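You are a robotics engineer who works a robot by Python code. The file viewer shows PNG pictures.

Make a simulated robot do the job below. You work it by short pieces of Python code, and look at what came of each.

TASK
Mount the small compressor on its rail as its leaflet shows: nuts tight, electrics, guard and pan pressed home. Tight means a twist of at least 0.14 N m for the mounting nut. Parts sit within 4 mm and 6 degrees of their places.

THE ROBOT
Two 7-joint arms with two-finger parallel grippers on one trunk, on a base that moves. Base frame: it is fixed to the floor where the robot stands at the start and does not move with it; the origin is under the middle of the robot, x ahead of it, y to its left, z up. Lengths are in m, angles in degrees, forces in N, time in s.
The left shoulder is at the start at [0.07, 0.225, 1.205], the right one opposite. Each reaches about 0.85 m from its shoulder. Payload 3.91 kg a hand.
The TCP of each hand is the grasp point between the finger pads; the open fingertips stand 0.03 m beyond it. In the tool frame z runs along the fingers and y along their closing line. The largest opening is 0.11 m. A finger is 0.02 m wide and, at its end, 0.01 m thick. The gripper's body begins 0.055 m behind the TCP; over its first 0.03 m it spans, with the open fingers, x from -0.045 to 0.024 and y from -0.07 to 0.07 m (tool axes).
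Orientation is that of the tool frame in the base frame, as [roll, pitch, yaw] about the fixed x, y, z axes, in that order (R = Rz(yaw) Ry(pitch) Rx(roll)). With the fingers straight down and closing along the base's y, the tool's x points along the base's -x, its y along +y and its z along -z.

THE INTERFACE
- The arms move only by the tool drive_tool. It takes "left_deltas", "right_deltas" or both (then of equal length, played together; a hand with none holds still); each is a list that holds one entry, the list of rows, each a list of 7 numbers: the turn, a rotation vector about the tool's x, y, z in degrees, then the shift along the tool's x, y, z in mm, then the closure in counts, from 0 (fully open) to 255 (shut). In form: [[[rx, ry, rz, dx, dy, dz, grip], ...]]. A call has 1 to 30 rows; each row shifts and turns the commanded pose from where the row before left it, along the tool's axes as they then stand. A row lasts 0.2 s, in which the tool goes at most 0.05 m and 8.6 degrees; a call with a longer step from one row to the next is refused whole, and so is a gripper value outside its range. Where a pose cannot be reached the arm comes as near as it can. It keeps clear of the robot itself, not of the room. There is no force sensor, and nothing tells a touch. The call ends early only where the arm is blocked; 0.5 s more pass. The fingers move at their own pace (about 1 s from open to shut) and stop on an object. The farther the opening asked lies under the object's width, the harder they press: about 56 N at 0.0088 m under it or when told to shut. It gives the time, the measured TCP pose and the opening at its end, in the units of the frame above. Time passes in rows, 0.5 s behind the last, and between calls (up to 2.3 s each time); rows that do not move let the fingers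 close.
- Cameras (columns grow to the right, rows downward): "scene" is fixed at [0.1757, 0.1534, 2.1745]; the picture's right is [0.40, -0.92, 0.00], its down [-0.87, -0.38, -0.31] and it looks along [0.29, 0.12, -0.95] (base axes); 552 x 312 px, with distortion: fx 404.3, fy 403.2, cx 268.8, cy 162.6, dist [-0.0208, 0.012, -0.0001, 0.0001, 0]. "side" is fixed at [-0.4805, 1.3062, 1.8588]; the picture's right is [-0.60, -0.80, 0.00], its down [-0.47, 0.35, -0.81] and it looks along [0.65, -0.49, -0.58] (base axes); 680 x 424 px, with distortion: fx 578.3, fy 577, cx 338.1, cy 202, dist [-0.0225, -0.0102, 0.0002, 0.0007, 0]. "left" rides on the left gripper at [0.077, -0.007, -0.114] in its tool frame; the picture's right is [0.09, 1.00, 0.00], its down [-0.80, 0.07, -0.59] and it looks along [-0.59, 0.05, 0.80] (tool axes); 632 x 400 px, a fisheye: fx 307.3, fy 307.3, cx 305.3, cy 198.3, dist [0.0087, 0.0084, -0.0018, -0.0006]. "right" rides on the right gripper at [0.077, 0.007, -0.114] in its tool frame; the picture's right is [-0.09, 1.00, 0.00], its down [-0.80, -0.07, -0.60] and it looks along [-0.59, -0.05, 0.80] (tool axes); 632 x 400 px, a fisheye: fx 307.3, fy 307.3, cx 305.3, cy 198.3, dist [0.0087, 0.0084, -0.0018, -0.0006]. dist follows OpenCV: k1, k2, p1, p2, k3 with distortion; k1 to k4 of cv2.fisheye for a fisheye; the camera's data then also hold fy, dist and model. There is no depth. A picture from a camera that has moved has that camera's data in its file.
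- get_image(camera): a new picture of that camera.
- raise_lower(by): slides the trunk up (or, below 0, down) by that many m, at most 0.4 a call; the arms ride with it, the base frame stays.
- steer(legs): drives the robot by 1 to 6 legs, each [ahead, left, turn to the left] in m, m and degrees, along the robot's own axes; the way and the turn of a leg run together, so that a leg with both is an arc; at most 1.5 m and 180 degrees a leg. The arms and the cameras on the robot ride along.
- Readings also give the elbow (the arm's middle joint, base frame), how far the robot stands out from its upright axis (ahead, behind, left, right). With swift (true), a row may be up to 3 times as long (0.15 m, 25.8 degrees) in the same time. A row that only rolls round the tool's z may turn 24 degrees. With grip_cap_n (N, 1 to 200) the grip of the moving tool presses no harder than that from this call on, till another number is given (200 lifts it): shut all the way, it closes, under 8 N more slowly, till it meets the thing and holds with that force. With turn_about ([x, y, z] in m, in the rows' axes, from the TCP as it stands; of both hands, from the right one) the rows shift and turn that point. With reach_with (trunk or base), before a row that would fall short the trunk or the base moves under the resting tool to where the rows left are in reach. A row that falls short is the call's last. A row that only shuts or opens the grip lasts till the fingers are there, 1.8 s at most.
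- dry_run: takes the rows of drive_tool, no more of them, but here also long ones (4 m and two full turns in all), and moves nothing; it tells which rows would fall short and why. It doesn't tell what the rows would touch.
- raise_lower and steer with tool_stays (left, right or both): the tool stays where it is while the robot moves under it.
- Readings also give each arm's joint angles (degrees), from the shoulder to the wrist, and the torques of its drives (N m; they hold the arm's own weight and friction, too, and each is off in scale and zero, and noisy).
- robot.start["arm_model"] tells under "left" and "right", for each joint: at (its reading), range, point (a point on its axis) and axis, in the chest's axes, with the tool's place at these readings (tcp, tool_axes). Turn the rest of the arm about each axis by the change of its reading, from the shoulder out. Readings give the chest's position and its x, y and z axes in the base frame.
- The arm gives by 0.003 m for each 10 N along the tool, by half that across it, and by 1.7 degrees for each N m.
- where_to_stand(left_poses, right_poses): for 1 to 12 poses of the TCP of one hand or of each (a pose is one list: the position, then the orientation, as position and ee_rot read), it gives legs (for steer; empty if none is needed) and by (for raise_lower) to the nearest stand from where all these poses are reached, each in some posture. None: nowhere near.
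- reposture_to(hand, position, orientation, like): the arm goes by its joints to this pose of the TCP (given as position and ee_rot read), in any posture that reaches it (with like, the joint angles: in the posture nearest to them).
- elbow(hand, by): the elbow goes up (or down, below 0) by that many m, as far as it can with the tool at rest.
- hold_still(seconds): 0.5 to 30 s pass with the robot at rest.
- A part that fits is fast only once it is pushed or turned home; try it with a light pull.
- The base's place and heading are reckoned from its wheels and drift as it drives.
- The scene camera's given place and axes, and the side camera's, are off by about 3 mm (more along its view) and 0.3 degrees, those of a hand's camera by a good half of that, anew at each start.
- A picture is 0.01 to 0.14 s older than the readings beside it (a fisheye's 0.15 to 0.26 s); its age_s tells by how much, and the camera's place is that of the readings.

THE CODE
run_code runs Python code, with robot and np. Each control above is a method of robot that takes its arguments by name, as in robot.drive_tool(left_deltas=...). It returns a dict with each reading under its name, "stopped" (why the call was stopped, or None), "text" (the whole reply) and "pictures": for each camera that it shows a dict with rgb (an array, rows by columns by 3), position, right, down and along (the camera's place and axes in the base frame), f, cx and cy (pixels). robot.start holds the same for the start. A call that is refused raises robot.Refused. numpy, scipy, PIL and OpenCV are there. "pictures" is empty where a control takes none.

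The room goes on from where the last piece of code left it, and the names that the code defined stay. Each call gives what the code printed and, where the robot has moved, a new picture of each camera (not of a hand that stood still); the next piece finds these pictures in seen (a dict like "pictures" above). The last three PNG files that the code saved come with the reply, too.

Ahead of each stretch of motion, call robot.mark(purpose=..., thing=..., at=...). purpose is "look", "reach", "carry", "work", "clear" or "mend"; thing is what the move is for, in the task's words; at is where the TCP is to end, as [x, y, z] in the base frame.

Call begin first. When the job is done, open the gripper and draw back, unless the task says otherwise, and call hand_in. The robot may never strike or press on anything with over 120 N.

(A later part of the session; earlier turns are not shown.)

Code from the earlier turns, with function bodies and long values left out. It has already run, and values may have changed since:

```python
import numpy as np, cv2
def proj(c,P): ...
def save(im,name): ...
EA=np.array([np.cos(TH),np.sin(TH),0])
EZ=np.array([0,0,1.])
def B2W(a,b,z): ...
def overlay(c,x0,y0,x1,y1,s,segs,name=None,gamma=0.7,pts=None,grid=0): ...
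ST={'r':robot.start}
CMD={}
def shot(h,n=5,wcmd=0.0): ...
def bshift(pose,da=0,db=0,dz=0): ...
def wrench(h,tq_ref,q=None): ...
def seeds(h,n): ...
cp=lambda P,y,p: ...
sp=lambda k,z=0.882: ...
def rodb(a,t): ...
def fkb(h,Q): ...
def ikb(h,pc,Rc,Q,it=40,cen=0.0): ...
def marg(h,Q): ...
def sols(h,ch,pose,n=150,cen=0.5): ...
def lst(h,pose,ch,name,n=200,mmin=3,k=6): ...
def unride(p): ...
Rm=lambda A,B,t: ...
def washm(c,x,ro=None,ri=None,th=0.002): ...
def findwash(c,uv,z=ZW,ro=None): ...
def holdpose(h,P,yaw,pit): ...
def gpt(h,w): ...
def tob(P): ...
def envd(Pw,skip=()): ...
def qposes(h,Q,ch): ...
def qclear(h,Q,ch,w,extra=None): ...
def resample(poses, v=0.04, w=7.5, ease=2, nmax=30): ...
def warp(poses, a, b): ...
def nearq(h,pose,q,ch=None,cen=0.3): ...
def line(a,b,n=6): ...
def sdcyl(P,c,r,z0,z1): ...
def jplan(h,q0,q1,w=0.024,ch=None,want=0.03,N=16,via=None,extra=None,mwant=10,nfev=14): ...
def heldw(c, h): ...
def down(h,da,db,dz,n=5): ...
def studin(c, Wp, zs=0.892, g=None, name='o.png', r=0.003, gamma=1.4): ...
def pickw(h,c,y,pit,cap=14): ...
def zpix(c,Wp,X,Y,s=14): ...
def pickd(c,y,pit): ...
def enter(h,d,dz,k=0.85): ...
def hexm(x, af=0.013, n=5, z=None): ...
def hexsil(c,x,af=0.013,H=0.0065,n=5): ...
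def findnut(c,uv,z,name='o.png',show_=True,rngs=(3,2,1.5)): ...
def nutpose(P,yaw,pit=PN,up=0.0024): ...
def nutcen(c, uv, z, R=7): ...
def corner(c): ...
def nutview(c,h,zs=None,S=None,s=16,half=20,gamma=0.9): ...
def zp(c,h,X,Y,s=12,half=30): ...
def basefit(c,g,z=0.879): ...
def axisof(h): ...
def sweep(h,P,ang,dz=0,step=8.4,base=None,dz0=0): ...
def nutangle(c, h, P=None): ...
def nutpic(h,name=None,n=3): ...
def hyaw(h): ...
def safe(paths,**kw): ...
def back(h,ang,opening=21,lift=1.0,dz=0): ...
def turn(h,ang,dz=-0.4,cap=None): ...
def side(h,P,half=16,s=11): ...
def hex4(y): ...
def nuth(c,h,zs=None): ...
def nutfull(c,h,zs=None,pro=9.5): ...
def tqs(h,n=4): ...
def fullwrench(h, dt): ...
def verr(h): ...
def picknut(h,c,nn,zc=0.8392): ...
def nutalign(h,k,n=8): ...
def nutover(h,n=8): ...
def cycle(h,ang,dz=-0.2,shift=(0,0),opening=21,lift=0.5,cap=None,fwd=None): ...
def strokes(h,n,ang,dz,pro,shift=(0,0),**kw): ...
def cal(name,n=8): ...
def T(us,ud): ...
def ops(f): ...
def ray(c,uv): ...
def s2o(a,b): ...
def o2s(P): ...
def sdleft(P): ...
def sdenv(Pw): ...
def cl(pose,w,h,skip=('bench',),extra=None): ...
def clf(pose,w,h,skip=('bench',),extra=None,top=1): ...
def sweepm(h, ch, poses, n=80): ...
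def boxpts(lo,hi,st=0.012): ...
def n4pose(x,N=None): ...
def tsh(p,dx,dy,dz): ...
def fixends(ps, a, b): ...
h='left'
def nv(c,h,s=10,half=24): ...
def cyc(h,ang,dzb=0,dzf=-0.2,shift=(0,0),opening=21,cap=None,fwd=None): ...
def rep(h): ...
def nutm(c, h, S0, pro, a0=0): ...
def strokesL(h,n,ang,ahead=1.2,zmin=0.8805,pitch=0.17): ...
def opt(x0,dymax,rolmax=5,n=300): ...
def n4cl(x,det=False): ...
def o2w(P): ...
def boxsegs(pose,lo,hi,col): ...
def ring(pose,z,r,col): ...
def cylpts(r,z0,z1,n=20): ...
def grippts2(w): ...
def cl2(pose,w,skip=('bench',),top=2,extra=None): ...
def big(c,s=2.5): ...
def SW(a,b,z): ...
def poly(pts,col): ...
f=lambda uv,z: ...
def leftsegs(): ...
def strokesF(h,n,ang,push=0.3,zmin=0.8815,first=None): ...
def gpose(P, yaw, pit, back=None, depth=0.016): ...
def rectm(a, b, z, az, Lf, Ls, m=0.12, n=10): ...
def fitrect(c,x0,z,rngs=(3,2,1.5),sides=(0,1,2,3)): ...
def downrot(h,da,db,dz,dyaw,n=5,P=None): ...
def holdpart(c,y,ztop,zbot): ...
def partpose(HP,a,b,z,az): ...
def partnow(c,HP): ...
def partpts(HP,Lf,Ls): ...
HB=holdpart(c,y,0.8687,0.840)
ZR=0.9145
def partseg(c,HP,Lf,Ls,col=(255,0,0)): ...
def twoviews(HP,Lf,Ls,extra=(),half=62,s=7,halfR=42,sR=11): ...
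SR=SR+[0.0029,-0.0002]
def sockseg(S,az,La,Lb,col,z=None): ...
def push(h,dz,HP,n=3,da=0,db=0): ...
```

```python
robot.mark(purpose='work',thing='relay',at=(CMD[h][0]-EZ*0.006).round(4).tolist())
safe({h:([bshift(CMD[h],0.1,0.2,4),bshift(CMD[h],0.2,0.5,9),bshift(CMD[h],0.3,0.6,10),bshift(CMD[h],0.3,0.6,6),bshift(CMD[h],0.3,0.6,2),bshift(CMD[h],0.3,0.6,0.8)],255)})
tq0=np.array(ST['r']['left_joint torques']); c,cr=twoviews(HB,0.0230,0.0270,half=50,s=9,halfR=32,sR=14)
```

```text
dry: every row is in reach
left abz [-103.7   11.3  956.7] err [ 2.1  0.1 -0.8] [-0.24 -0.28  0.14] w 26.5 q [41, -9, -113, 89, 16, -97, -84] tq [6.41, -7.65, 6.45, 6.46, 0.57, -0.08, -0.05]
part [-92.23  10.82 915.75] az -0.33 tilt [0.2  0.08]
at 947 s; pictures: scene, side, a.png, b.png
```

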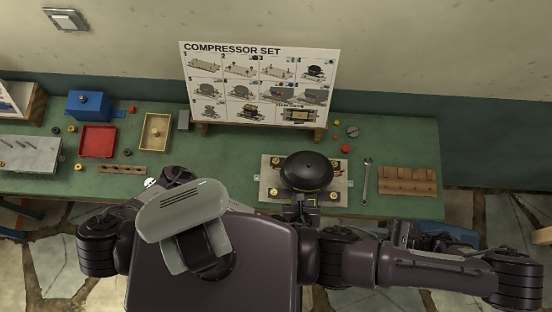

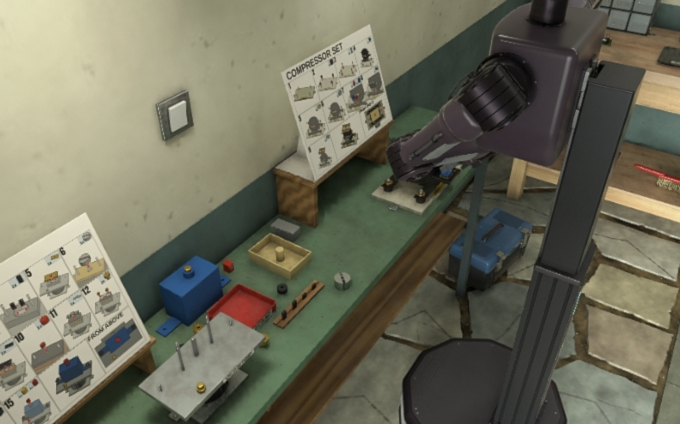

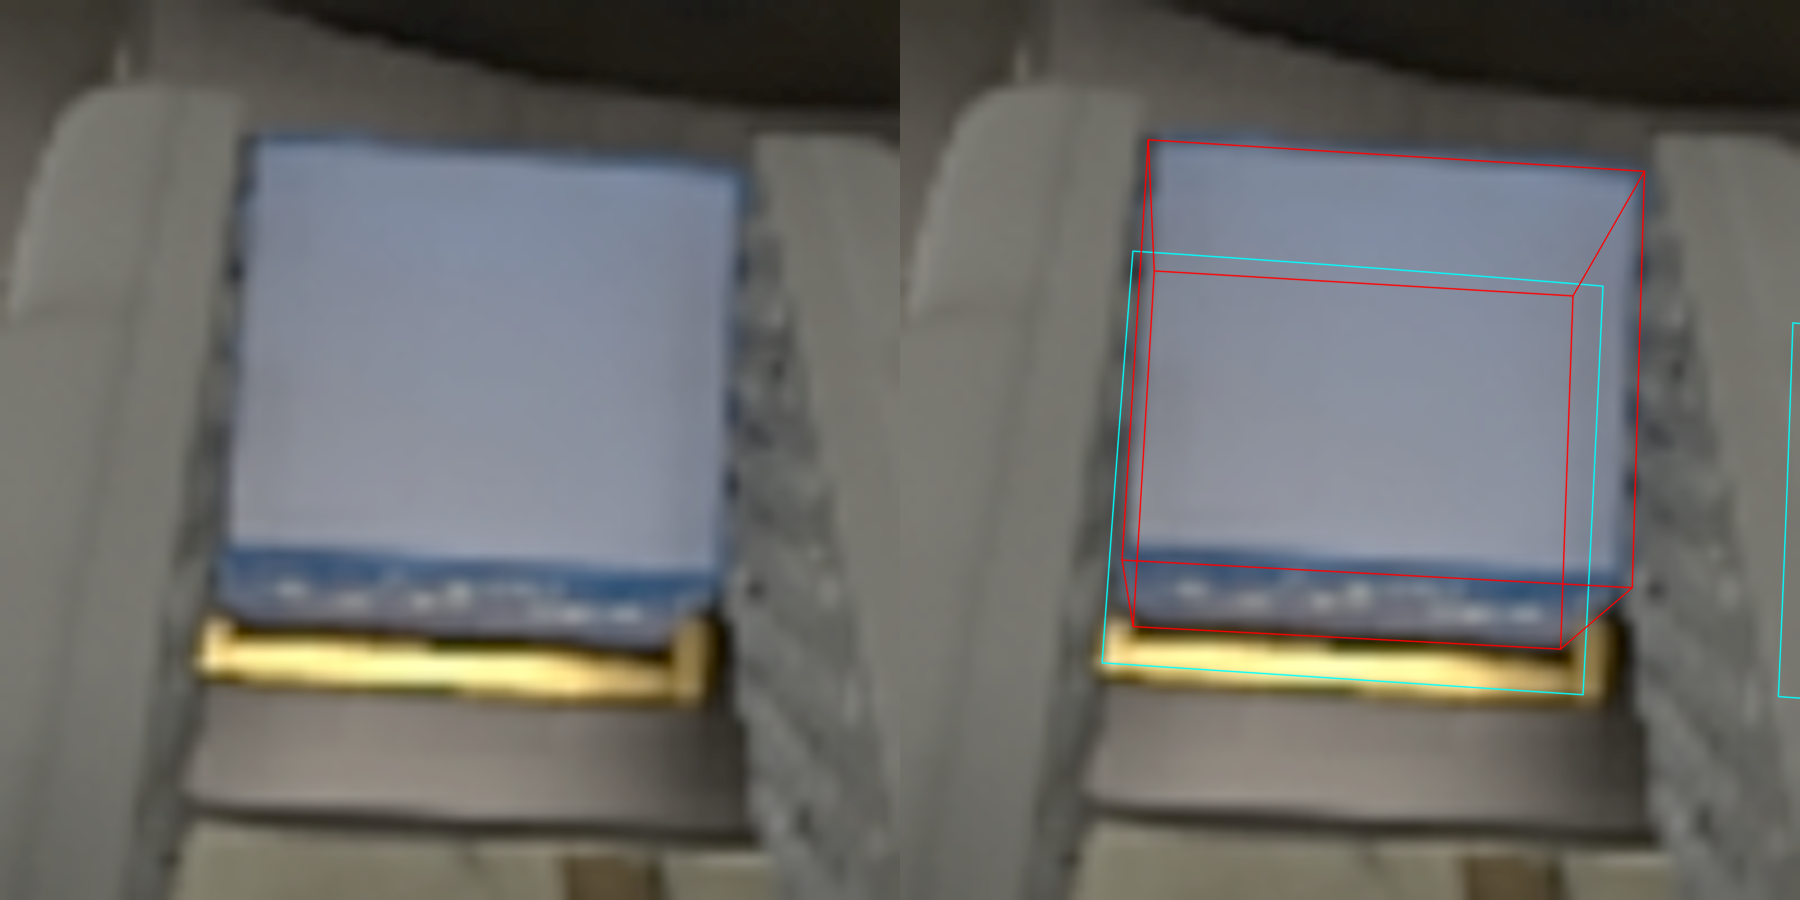

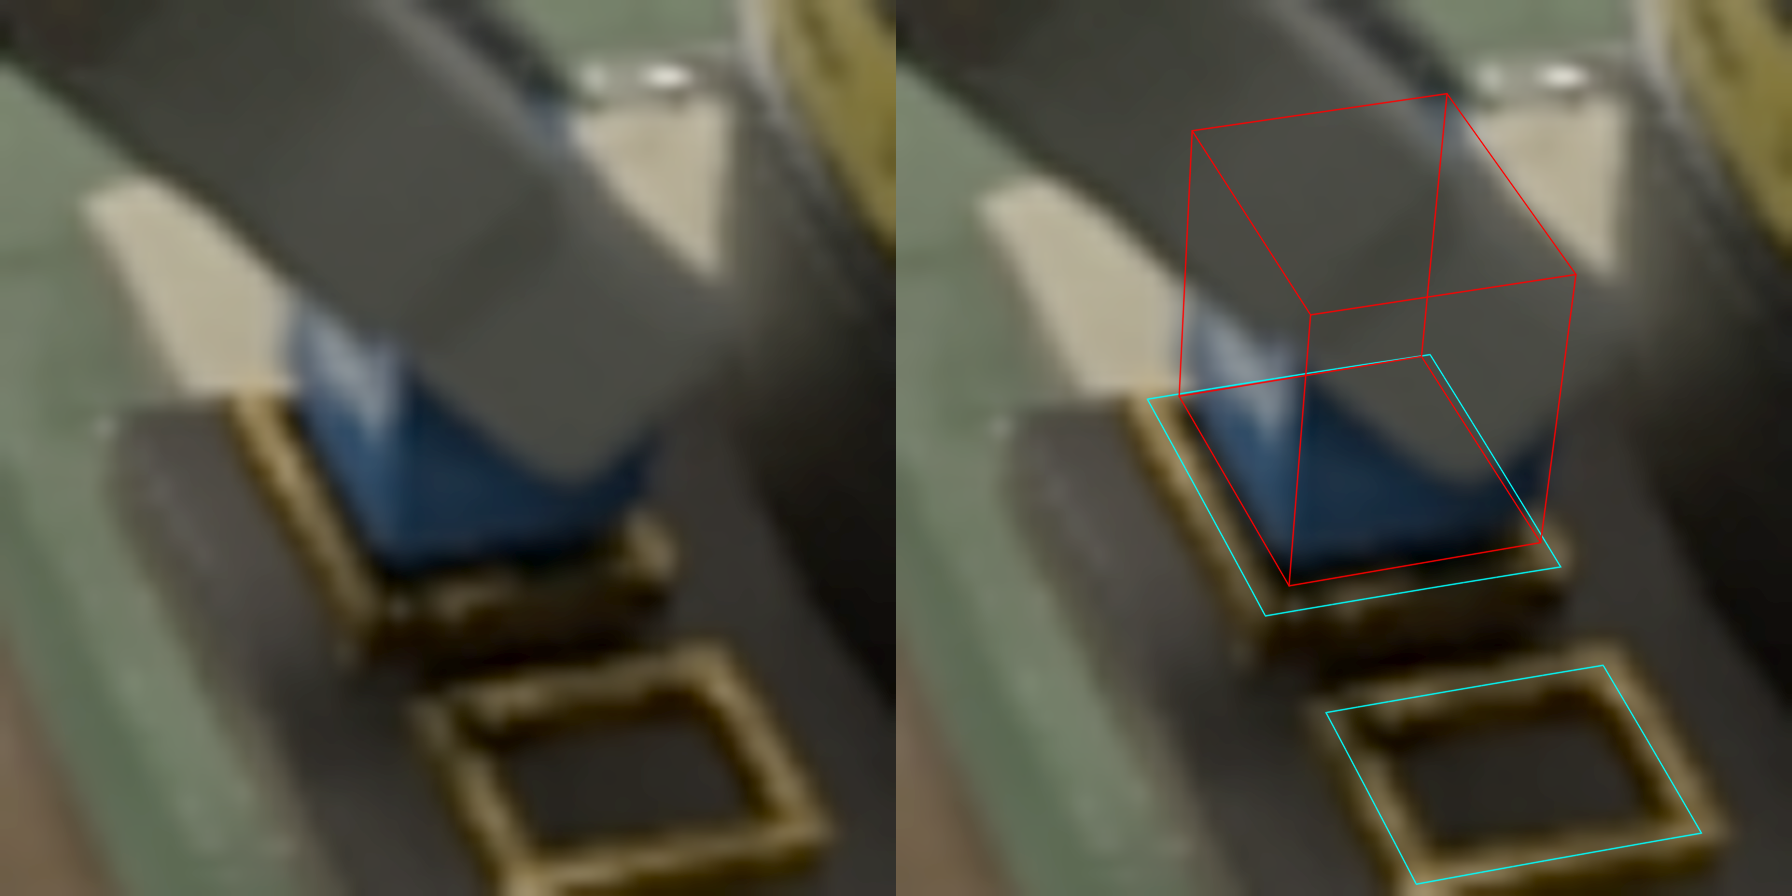

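```python
def track(c0,c1,uv,half):
    g=lambda c:cv2.GaussianBlur(np.log(c['rgb'].astype(np.float32).mean(2)+10),(0,0),0.6); a=g(c0); b=g(c1); u,v=int(uv[0]),int(uv[1])
    T_=cv2.resize(a[v-half:v+half,u-half:u+half],None,fx=8,fy=8,interpolation=cv2.INTER_CUBIC); S_=cv2.resize(b[v-half-16:v+half+16,u-half-16:u+half+16],None,fx=8,fy=8,interpolation=cv2.INTER_CUBIC)
    m=cv2.matchTemplate(S_,T_,cv2.TM_CCOEFF_NORMED); _,mx,_,l=cv2.minMaxLoc(m); return np.array(l)/8-16,mx
def setref(h,Pstat):
    cr=shot('right',n=10); c=shot(h,n=2); p,R=c['tool']; F=p+R@np.array([0.0,0.024,-0.012]); ST['ref']=(cr,proj(cr,F)[0],proj(cr,B2W(*Pstat))[0],F)
def rel():
    c0,uf,us,F=ST['ref']; c1=shot('right',n=8); d1,m1=track(c0,c1,uf,22); d2,m2=track(c0,c1,us,11); d=d1-d2
    J=np.c_[proj(c0,F+EA*0.001)[0]-uf,proj(c0,F+EZ*0.001)[0]-uf]; x=np.linalg.solve(J,d); print('      finger moved a %.2f z %.2f  (%.2f %.2f)'%(x[0],x[1],m1,m2)); return x
setref(h,[SR[0],SR[1]-0.004,ZR])
c=push(h,-5,HB,n=4,db=-0.2); rel()
c=push(h,-6,HB,n=3,da=0.5); rel()
c=push(h,-4,HB,n=2,da=0.5,db=0.5); rel()
```

```text
dry: every row is in reach
left abz [-104.3   11.2  952.7] err [1.5 0.2 0.2] [-0.31 -0.28  0.21] w 26.5 q [40, -9, -113, 88, 16, -97, -84] tq [7.09, -6.79, 7.05, 5.64, 0.6, -0.14, -0.13]
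    part [-92.5  10.3 910.7] aim z 910.7 az -0.4 tilt [0.3 0.1] F [ 2.2  0.1 -0.6]
      finger moved a -0.85 z -5.30  (0.92 0.94)
dry: every row is in reach
left abz [-106.8   12.6  951.3] err [-1.6  1.6  4.8] [0.15 0.02 0.36] w 26.5 q [40, -10, -113, 87, 16, -97, -84] tq [4.62, -4.85, 3.38, 3.48, 0.36, 0.68, 0.23]
    part [-94.   11.7 908.9] aim z 904.7 az -0.3 tilt [-0.  -0.3] F [  1.5  -3.6 -14. ]
      finger moved a -1.12 z -8.14  (0.87 0.92)
dry: every row is in reach
left abz [-106.8   12.6  951.2] err [-2.1  1.1  8.7] [0.15 0.02 0.36] w 26.5 q [40, -10, -113, 87, 16, -96, -84] tq [1.97, -2.13, 1.6, 1.18, 0.0, 0.93, 0.26]
    part [-94.   11.7 908.8] aim z 900.7 az -0.3 tilt [-0.1 -0.3] F [  1.5  -5.2 -25. ]
      finger moved a -1.27 z -7.95  (0.87 0.95)
at 950 s; pictures: scene, left, side
```

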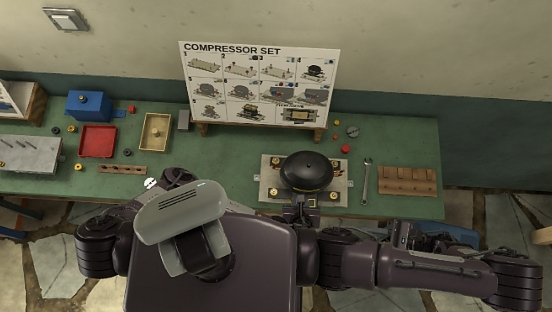

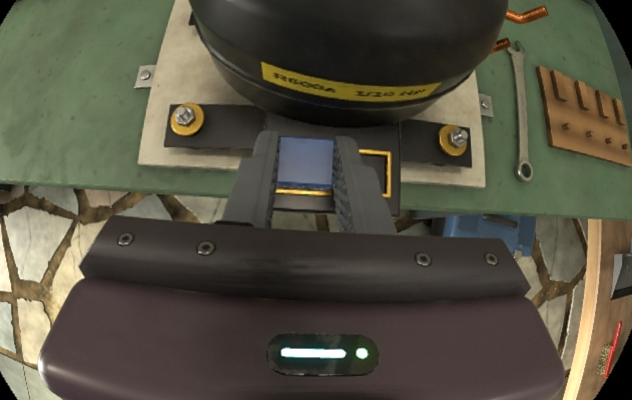

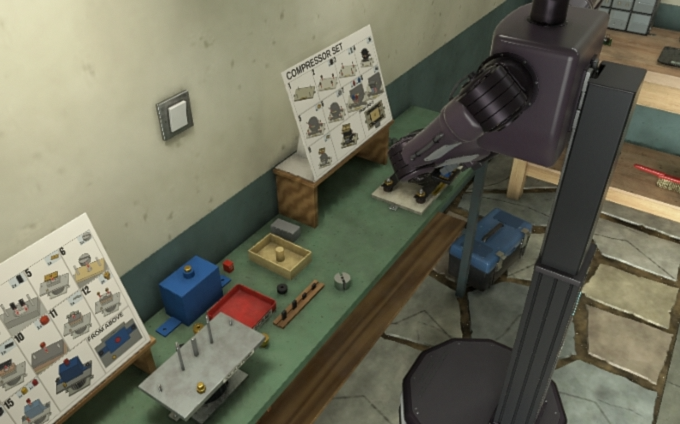

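```python
c=push(h,-5,HB,n=3,da=0.3,db=0.8); rel()
```

```text
dry: every row is in reach
left abz [-106.9   12.6  951.1] err [-2.5  0.3 13.6] [-0.01  0.12  0.22] w 26.5 q [40, -10, -113, 87, 16, -96, -84] tq [-0.86, 0.88, -2.54, -0.84, -0.41, 1.34, 0.34]
    part [-94.1  11.9 909. ] aim z 895.7 az -0.3 tilt [-0.1 -0.1] F [ -0.3  -5.8 -37.9]
      finger moved a -1.40 z -8.09  (0.87 0.94)
at 951 s; pictures: scene, side
```

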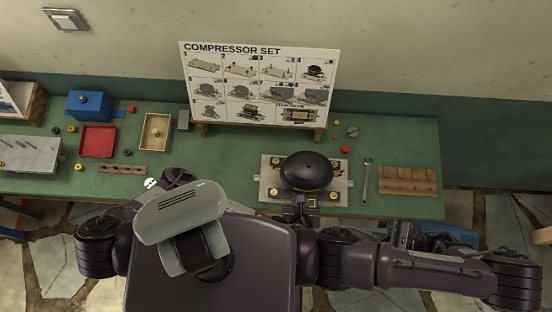

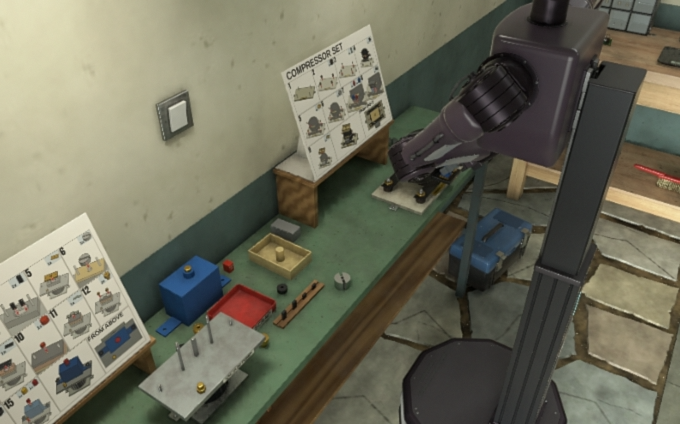

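```python
c=push(h,13.3,HB,n=4,da=-1.6,db=-0.8); rel()
c=push(h,1.3,HB,n=1); rel()
```

```text
dry: every row is in reach
left abz [-106.7   12.6  951.3] err [-0.6  1.1  0.5] [-0.18  0.12  0.29] w 26.5 q [40, -10, -113, 88, 16, -97, -83] tq [7.9, -5.82, 6.73, 5.8, 0.62, -0.47, 0.0]
    part [-93.8  11.  909.4] aim z 909.0 az -0.4 tilt [-0.1 -0.1] F [2.4 3.2 1.3]
      finger moved a -1.26 z -8.11  (0.87 0.93)
dry: every row is in reach
left abz [-106.7   12.7  951.4] err [-0.6  1.2 -0.7] [-0.11 -0.08  0.21] w 26.5 q [41, -9, -113, 88, 16, -97, -83] tq [8.66, -7.59, 6.96, 6.74, 0.85, -1.09, 0.06]
    part [-93.9  11.1 909.4] aim z 910.3 az -0.4 tilt [ 0.1 -0.1] F [1.2 4.2 6.3]
      finger moved a -1.56 z -7.74  (0.88 0.93)
at 952 s; pictures: scene, side
```

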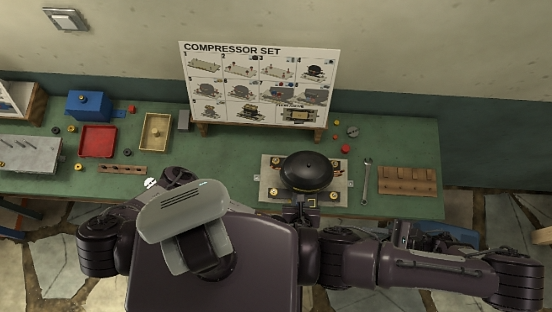

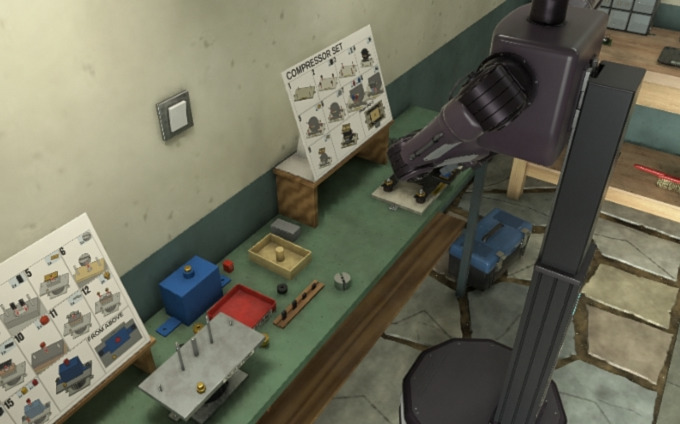

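```python
import inspect
h='left'
c=shot(h,n=3); print(partnow(c,HB), wrench(h,tq0).round(1)); rel()
robot.mark(purpose='work',thing='blue relay',at=CMD[h][0].round(4).tolist())
c=push(h,0.0008 if False else 0.8,HB,n=1); rel()
twoviews(HB,0.028,0.0225);
```

```text
(array([-0.09386573,  0.01105541,  0.90943202]), np.float64(-0.3513257911915736), array([ 0.06194824, -0.07129731])) [1.2 4.2 6.3]
      finger moved a -1.41 z -7.93  (0.88 0.93)
dry: every row is in reach
left abz [-106.7   12.7  951.3] err [-0.6  1.2 -1.6] [-0.08  0.02  0.29] w 26.5 q [41, -9, -113, 88, 16, -97, -83] tq [8.11, -6.74, 7.43, 7.04, 0.86, -0.67, -0.05]
    part [-93.8  11.1 909.4] aim z 911.1 az -0.4 tilt [ 0.  -0.1] F [1.  4.7 5.8]
      finger moved a -1.26 z -8.11  (0.87 0.96)
part [-93.83  11.14 909.4 ] az -0.37 tilt [ 0.   -0.11]
at 953 s; pictures: scene, side, a.png, b.png
```

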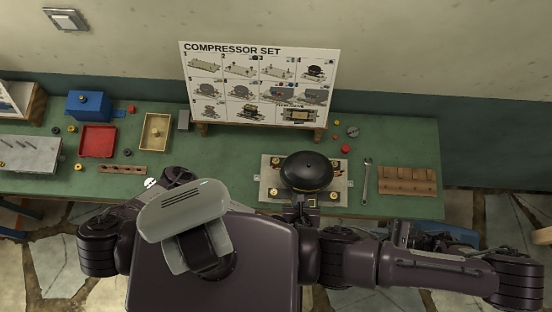

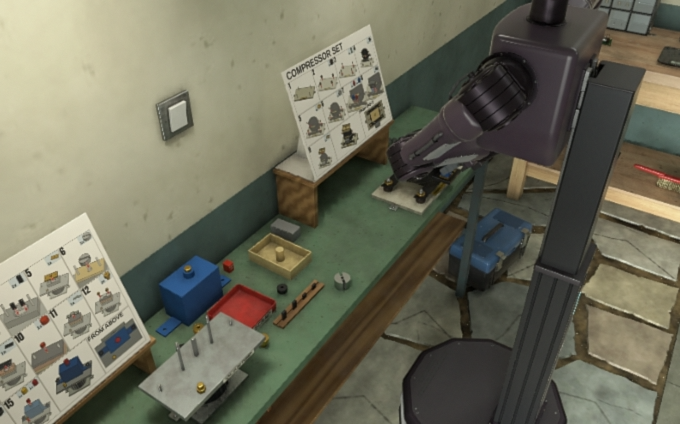

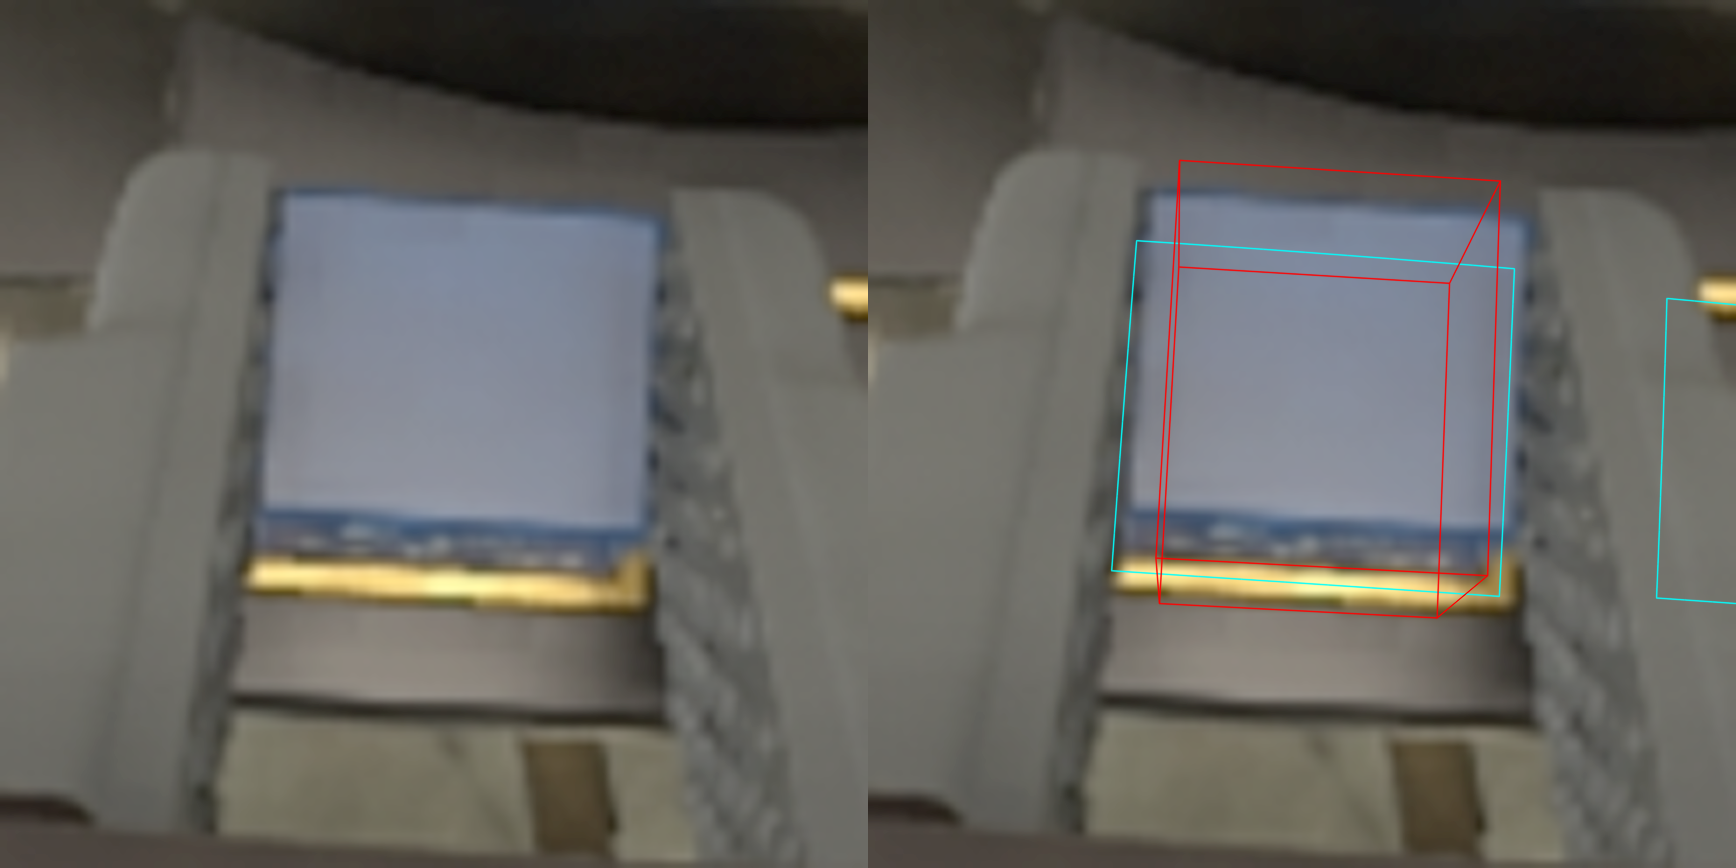

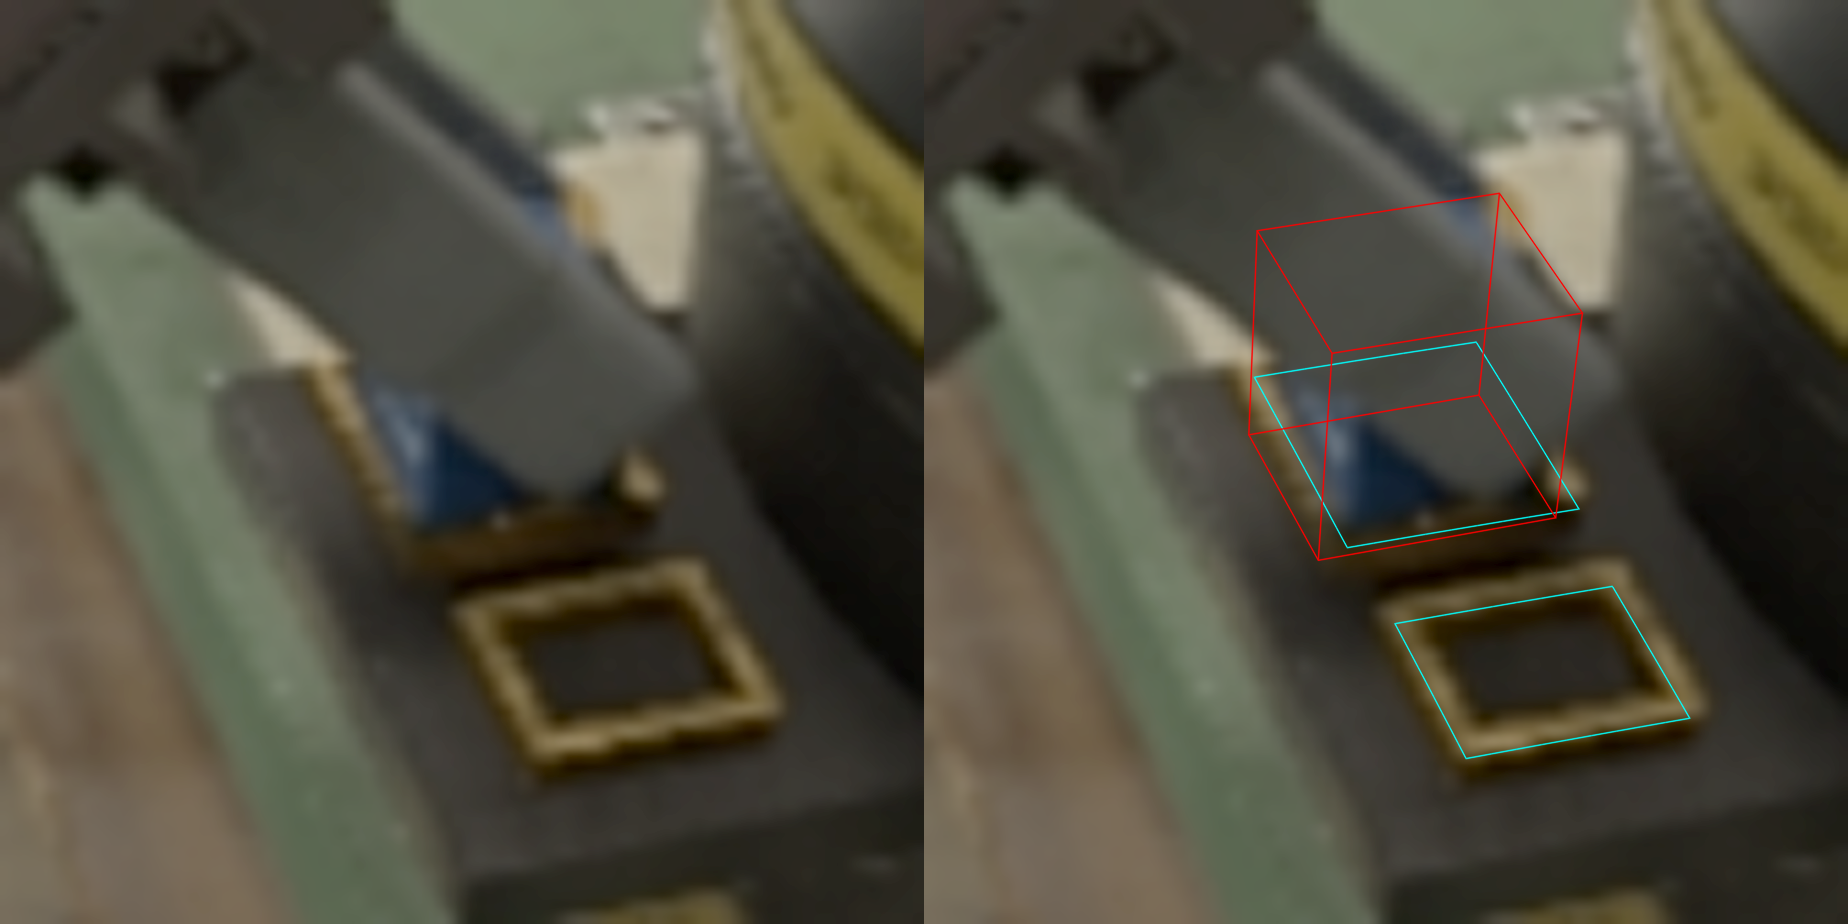

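```python
c=push(h,1.3,HB,n=1,db=0.4); rel()
```

```text
dry: every row is in reach
left abz [-106.3   11.5  953.1] err [-0.2 -0.4 -1.1] [-0.48 -0.18 -0.16] w 26.5 q [41, -9, -113, 89, 16, -97, -83] tq [7.01, -6.06, 5.42, 5.7, 0.54, -1.05, -0.08]
    part [-93.7  10.5 912. ] aim z 912.4 az -0.3 tilt [0.3 0.4] F [0.3 4.1 0.3]
      finger moved a -0.71 z -5.33  (0.92 0.95)
at 953 s; pictures: scene, left, side
```

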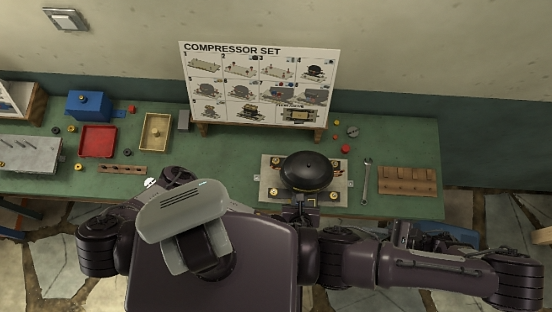

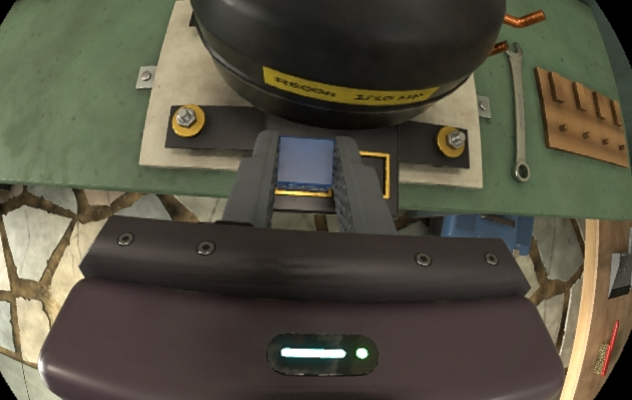

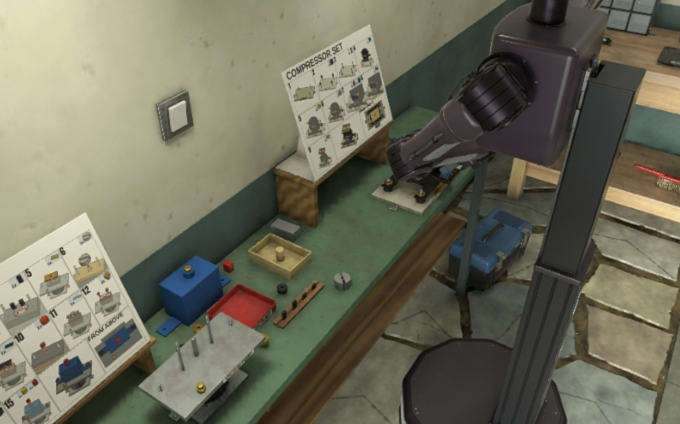

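```python
p,R=shot(h,n=1)['tool']; print('H',HB['H'],'finger lowest corner z',min((p+R@np.array([sx*0.010,0,0.030]))[2] for sx in(1,-1)))
c_before=shot(h,n=6)
robot.mark(purpose='mend',thing='blue relay',at=bshift(CMD[h],0,0,7)[0].round(4).tolist())
safe({h:([CMD[h]]+[bshift(CMD[h],0,0,7*(i+1)/3) for i in range(3)],255)},grip_cap_n=1.5)
c=shot(h,n=6); print(partnow(c,HB)); rel()
u,v=proj(c,B2W(*partnow(c,HB)[0]))[0]; bx=(int(u)-55,int(v)-60,int(u)+55,int(v)+50)
save(np.hstack([overlay(c_before,*bx,8,[],gamma=0.7),overlay(c,*bx,8,[],gamma=0.7)]),'a.png')
cr=shot('right',n=10); u,v=proj(cr,B2W(*partnow(c,HB)[0]))[0]; save(overlay(cr,int(u)-42,int(v)-42,int(u)+42,int(v)+42,11,[],gamma=0.7),'b.png')
```

```text
H 0.02870000000000006 finger lowest corner z 0.9248239122656631
dry: every row is in reach
left abz [-105.5   13.9  961.6] err [0.6 2.  0.4] [-0.38  0.02  0.07] w 27.6 q [41, -9, -112, 90, 15, -98, -84] tq [6.88, -7.19, 6.49, 6.73, 0.66, -0.13, -0.05]
(array([-0.09265037,  0.01289606,  0.91999839]), np.float64(-0.28287150113024945), array([0.03356737, 0.1791964 ]))
      finger moved a -0.60 z 0.91  (0.99 0.96)
at 954 s; pictures: scene, left, side, a.png, b.png
```

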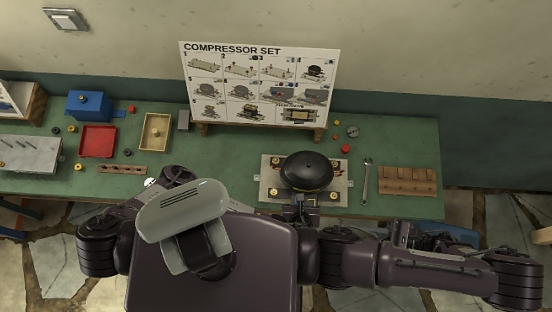

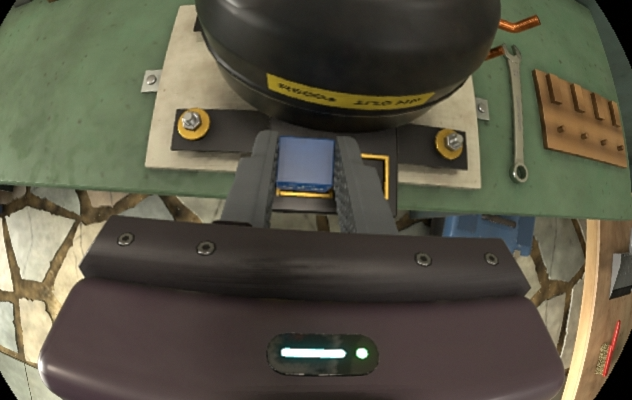

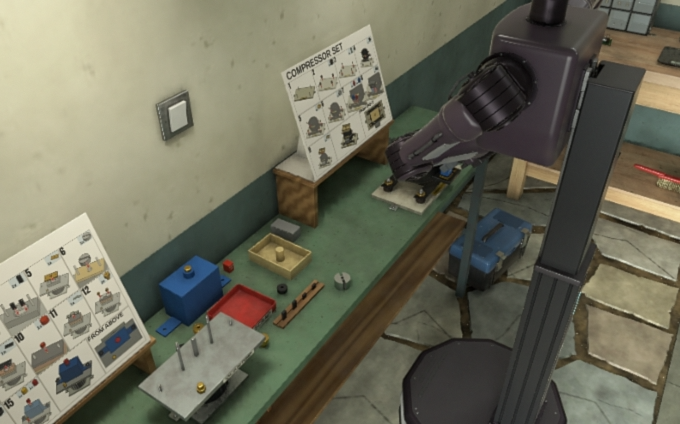

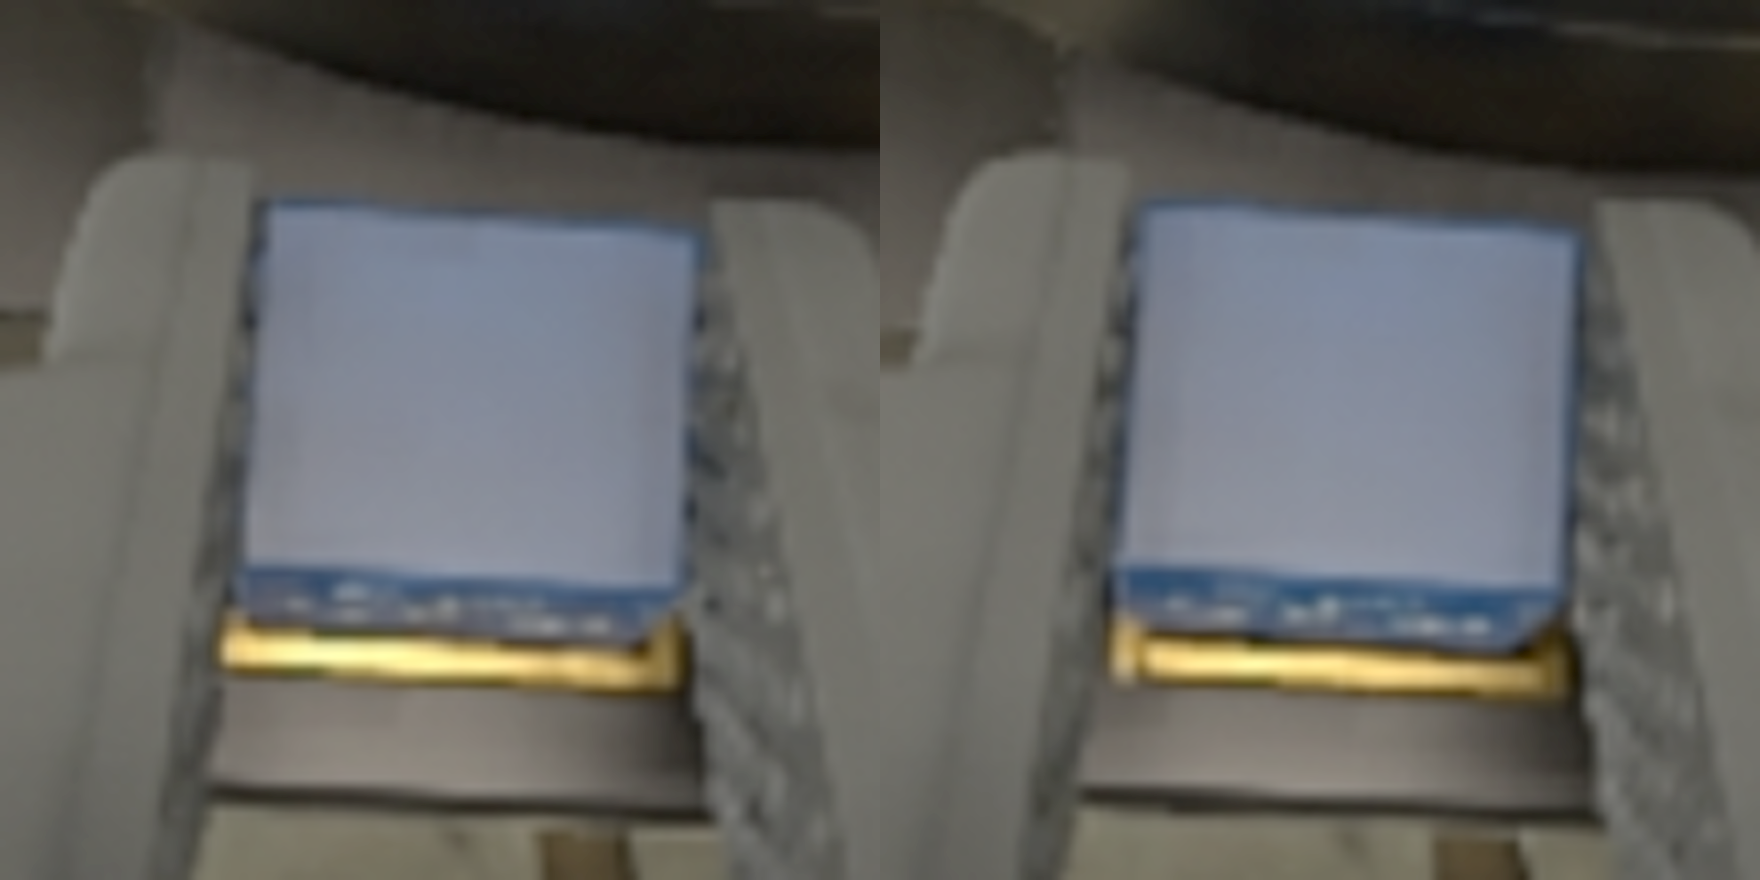

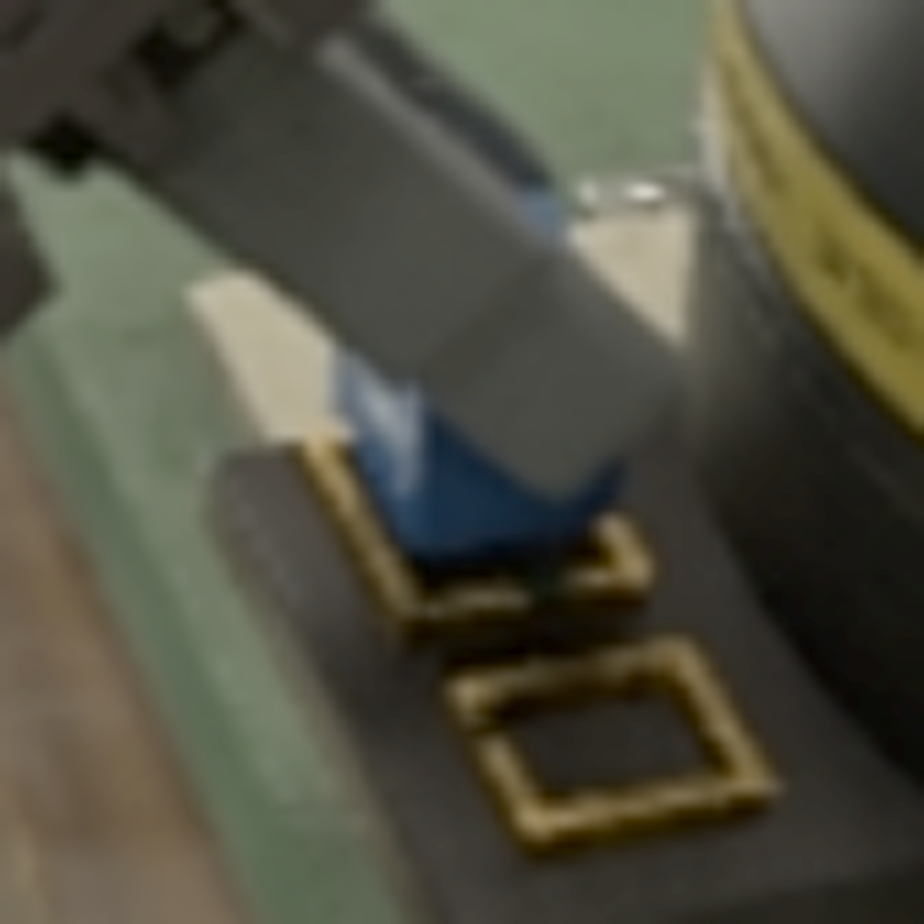

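```python
robot.mark(purpose='work',thing='blue relay',at=bshift(CMD[h],0,-0.4,-10)[0].round(4).tolist())
safe({h:([CMD[h]]+downrot(h,0,-0.4,-7.0,0,n=4),255)},grip_cap_n=200)
c=shot(h,n=3); print(partnow(c,HB),wrench(h,tq0).round(1)); rel()
```

```text
dry: every row is in reach
left abz [-105.8   11.6  954. ] err [ 0.3  0.1 -0.2] [-0.38  0.02  0.07] w 26.6 q [41, -9, -113, 89, 15, -97, -83] tq [6.5, -7.37, 6.31, 6.12, 0.57, -0.34, -0.07]
(array([-0.09312965,  0.01125687,  0.91240269]), np.float64(-0.2958661669602637), array([0.11806502, 0.18182069])) [ 0.3  0.6 -0.2]
      finger moved a -0.82 z -3.06  (0.95 0.93)
at 956 s; pictures: scene, left, side
```

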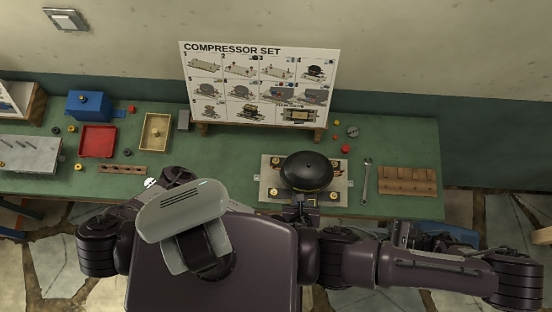

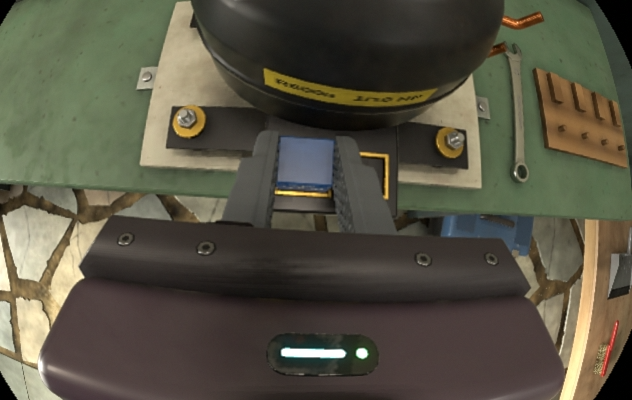

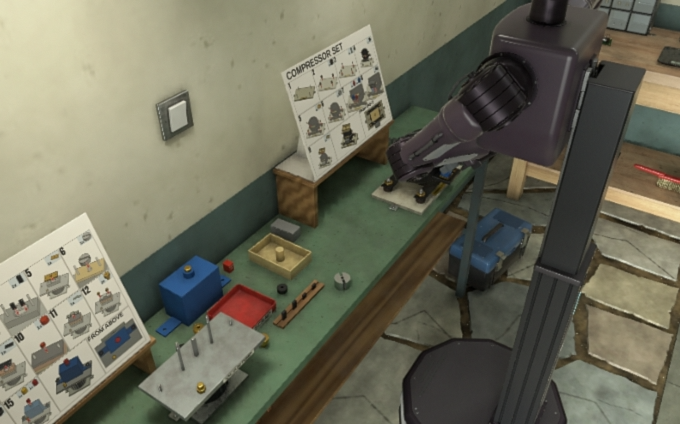

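```python
c=push(h,-4.5,HB,n=3); rel()
```

```text
dry: every row is in reach
left abz [-105.8   12.3  950.9] err [0.3 0.8 1.2] [-0.41 -0.08 -0.01] w 26.6 q [41, -9, -113, 88, 15, -96, -83] tq [5.51, -5.75, 4.62, 5.26, 0.53, -0.84, 0.17]
    part [-93.2  11.7 910. ] aim z 907.9 az -0.3 tilt [0.1 0.3] F [-0.9  2.9 -3.7]
      finger moved a -1.08 z -6.22  (0.91 0.95)
at 957 s; pictures: scene, side
```

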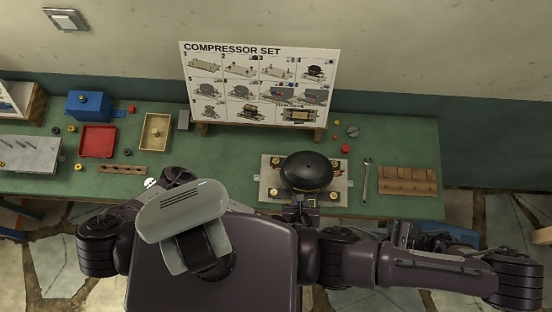

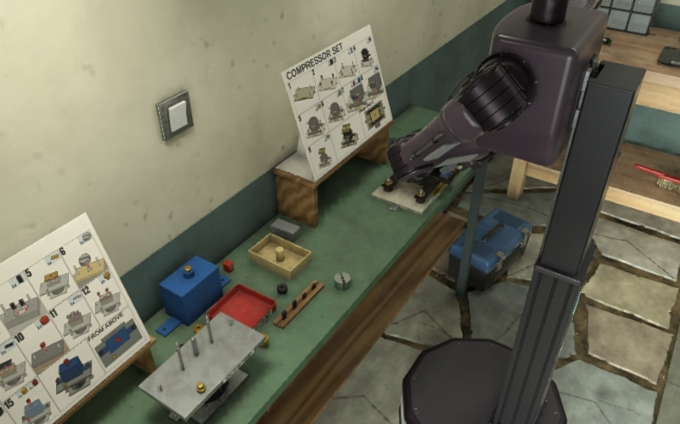

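```python
c=push(h,-3,HB,n=2); rel()
c=push(h,-7,HB,n=3); rel()
```

```text
dry: every row is in reach
left abz [-106.2   13.1  951.8] err [-0.2  1.6  5.1] [-0.11  0.12  0.22] w 26.6 q [40, -10, -113, 88, 15, -97, -83] tq [3.97, -5.0, 3.04, 4.43, 0.36, -0.12, 0.18]
    part [-94.1  11.5 909.2] aim z 904.9 az -0.3 tilt [-0.1 -0.1] F [ -1.5   0.2 -10.6]
      finger moved a -1.56 z -7.74  (0.87 0.94)
dry: every row is in reach
left abz [-106.4   13.   951.7] err [-0.3  1.5 12. ] [-0.11  0.22  0.22] w 26.6 q [40, -10, -113, 87, 15, -96, -83] tq [-0.11, -1.09, -0.85, 0.78, -0.34, 1.17, 0.26]
    part [-93.8  11.9 909.3] aim z 897.9 az -0.3 tilt [-0.2 -0.1] F [ -1.3  -5.1 -30.9]
      finger moved a -1.41 z -7.93  (0.87 0.92)
at 958 s; pictures: scene, side
```

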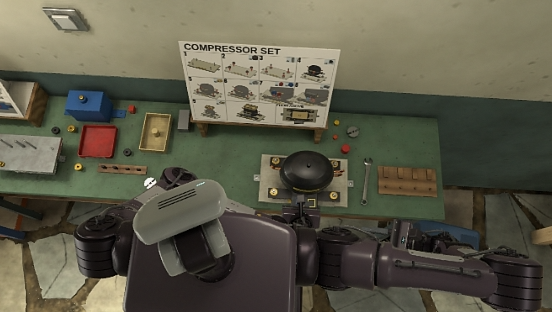

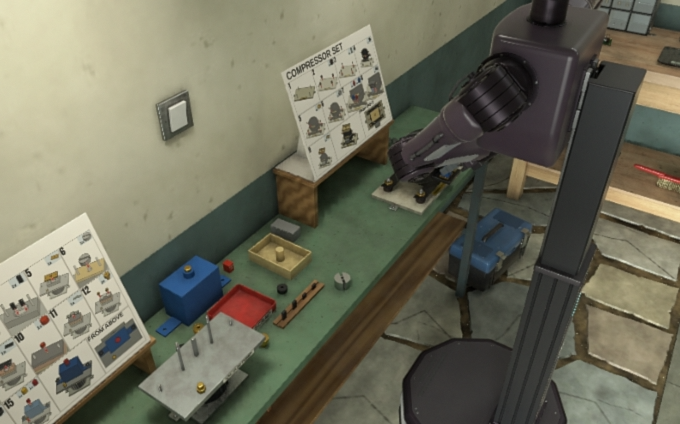

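```python
c=push(h,10.3,HB,n=3,db=0.6); rel()
c_before=shot(h,n=6); cr0=shot('right',n=10)
safe({h:([CMD[h]]*3+[bshift(CMD[h],0,0,6*(i+1)/4) for i in range(4)],255)},grip_cap_n=1.5)
c=shot(h,n=6); print(partnow(c,HB),wrench(h,tq0).round(1)); rel()
u,v=proj(c,B2W(*partnow(c,HB)[0]))[0]; bx=(int(u)-55,int(v)-60,int(u)+55,int(v)+50)
save(np.hstack([overlay(c_before,*bx,8,[],gamma=0.7),overlay(c,*bx,8,[],gamma=0.7)]),'a.png')
cr=shot('right',n=10); u,v=proj(cr,B2W(*partnow(c,HB)[0]))[0]; bx=(int(u)-42,int(v)-42,int(u)+42,int(v)+42); save(np.hstack([overlay(cr0,*bx,11,[],gamma=0.7),overlay(cr,*bx,11,[],gamma=0.7)]),'b.png')
```

```text
dry: every row is in reach
left abz [-106.2   13.2  951.9] err [-0.1  1.1  1.9] [-0.11  0.02  0.22] w 26.6 q [40, -10, -113, 88, 15, -97, -82] tq [6.64, -5.41, 5.77, 6.24, 0.5, -1.02, 0.06]
    part [-93.6  12.3 910.1] aim z 908.2 az -0.3 tilt [-0.  -0.1] F [-0.5  6.   1.5]
      finger moved a -1.40 z -8.09  (0.87 0.92)
dry: every row is in reach
left abz [-106.3   12.   955.5] err [-0.2 -0.2 -0.5] [-0.45 -0.38  0.59] w 27.7 q [40, -9, -112, 89, 14, -97, -83] tq [7.66, -6.59, 7.46, 6.92, 0.64, -1.09, -0.09]
(array([-0.0940992 ,  0.01110398,  0.91297957]), np.float64(-0.7399785799579705), array([ 0.42777301, -0.09643816])) [0.5 5.6 5.9]
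      finger moved a -0.68 z -5.97  (0.92 0.94)
at 961 s; pictures: scene, left, side, a.png, b.png
```

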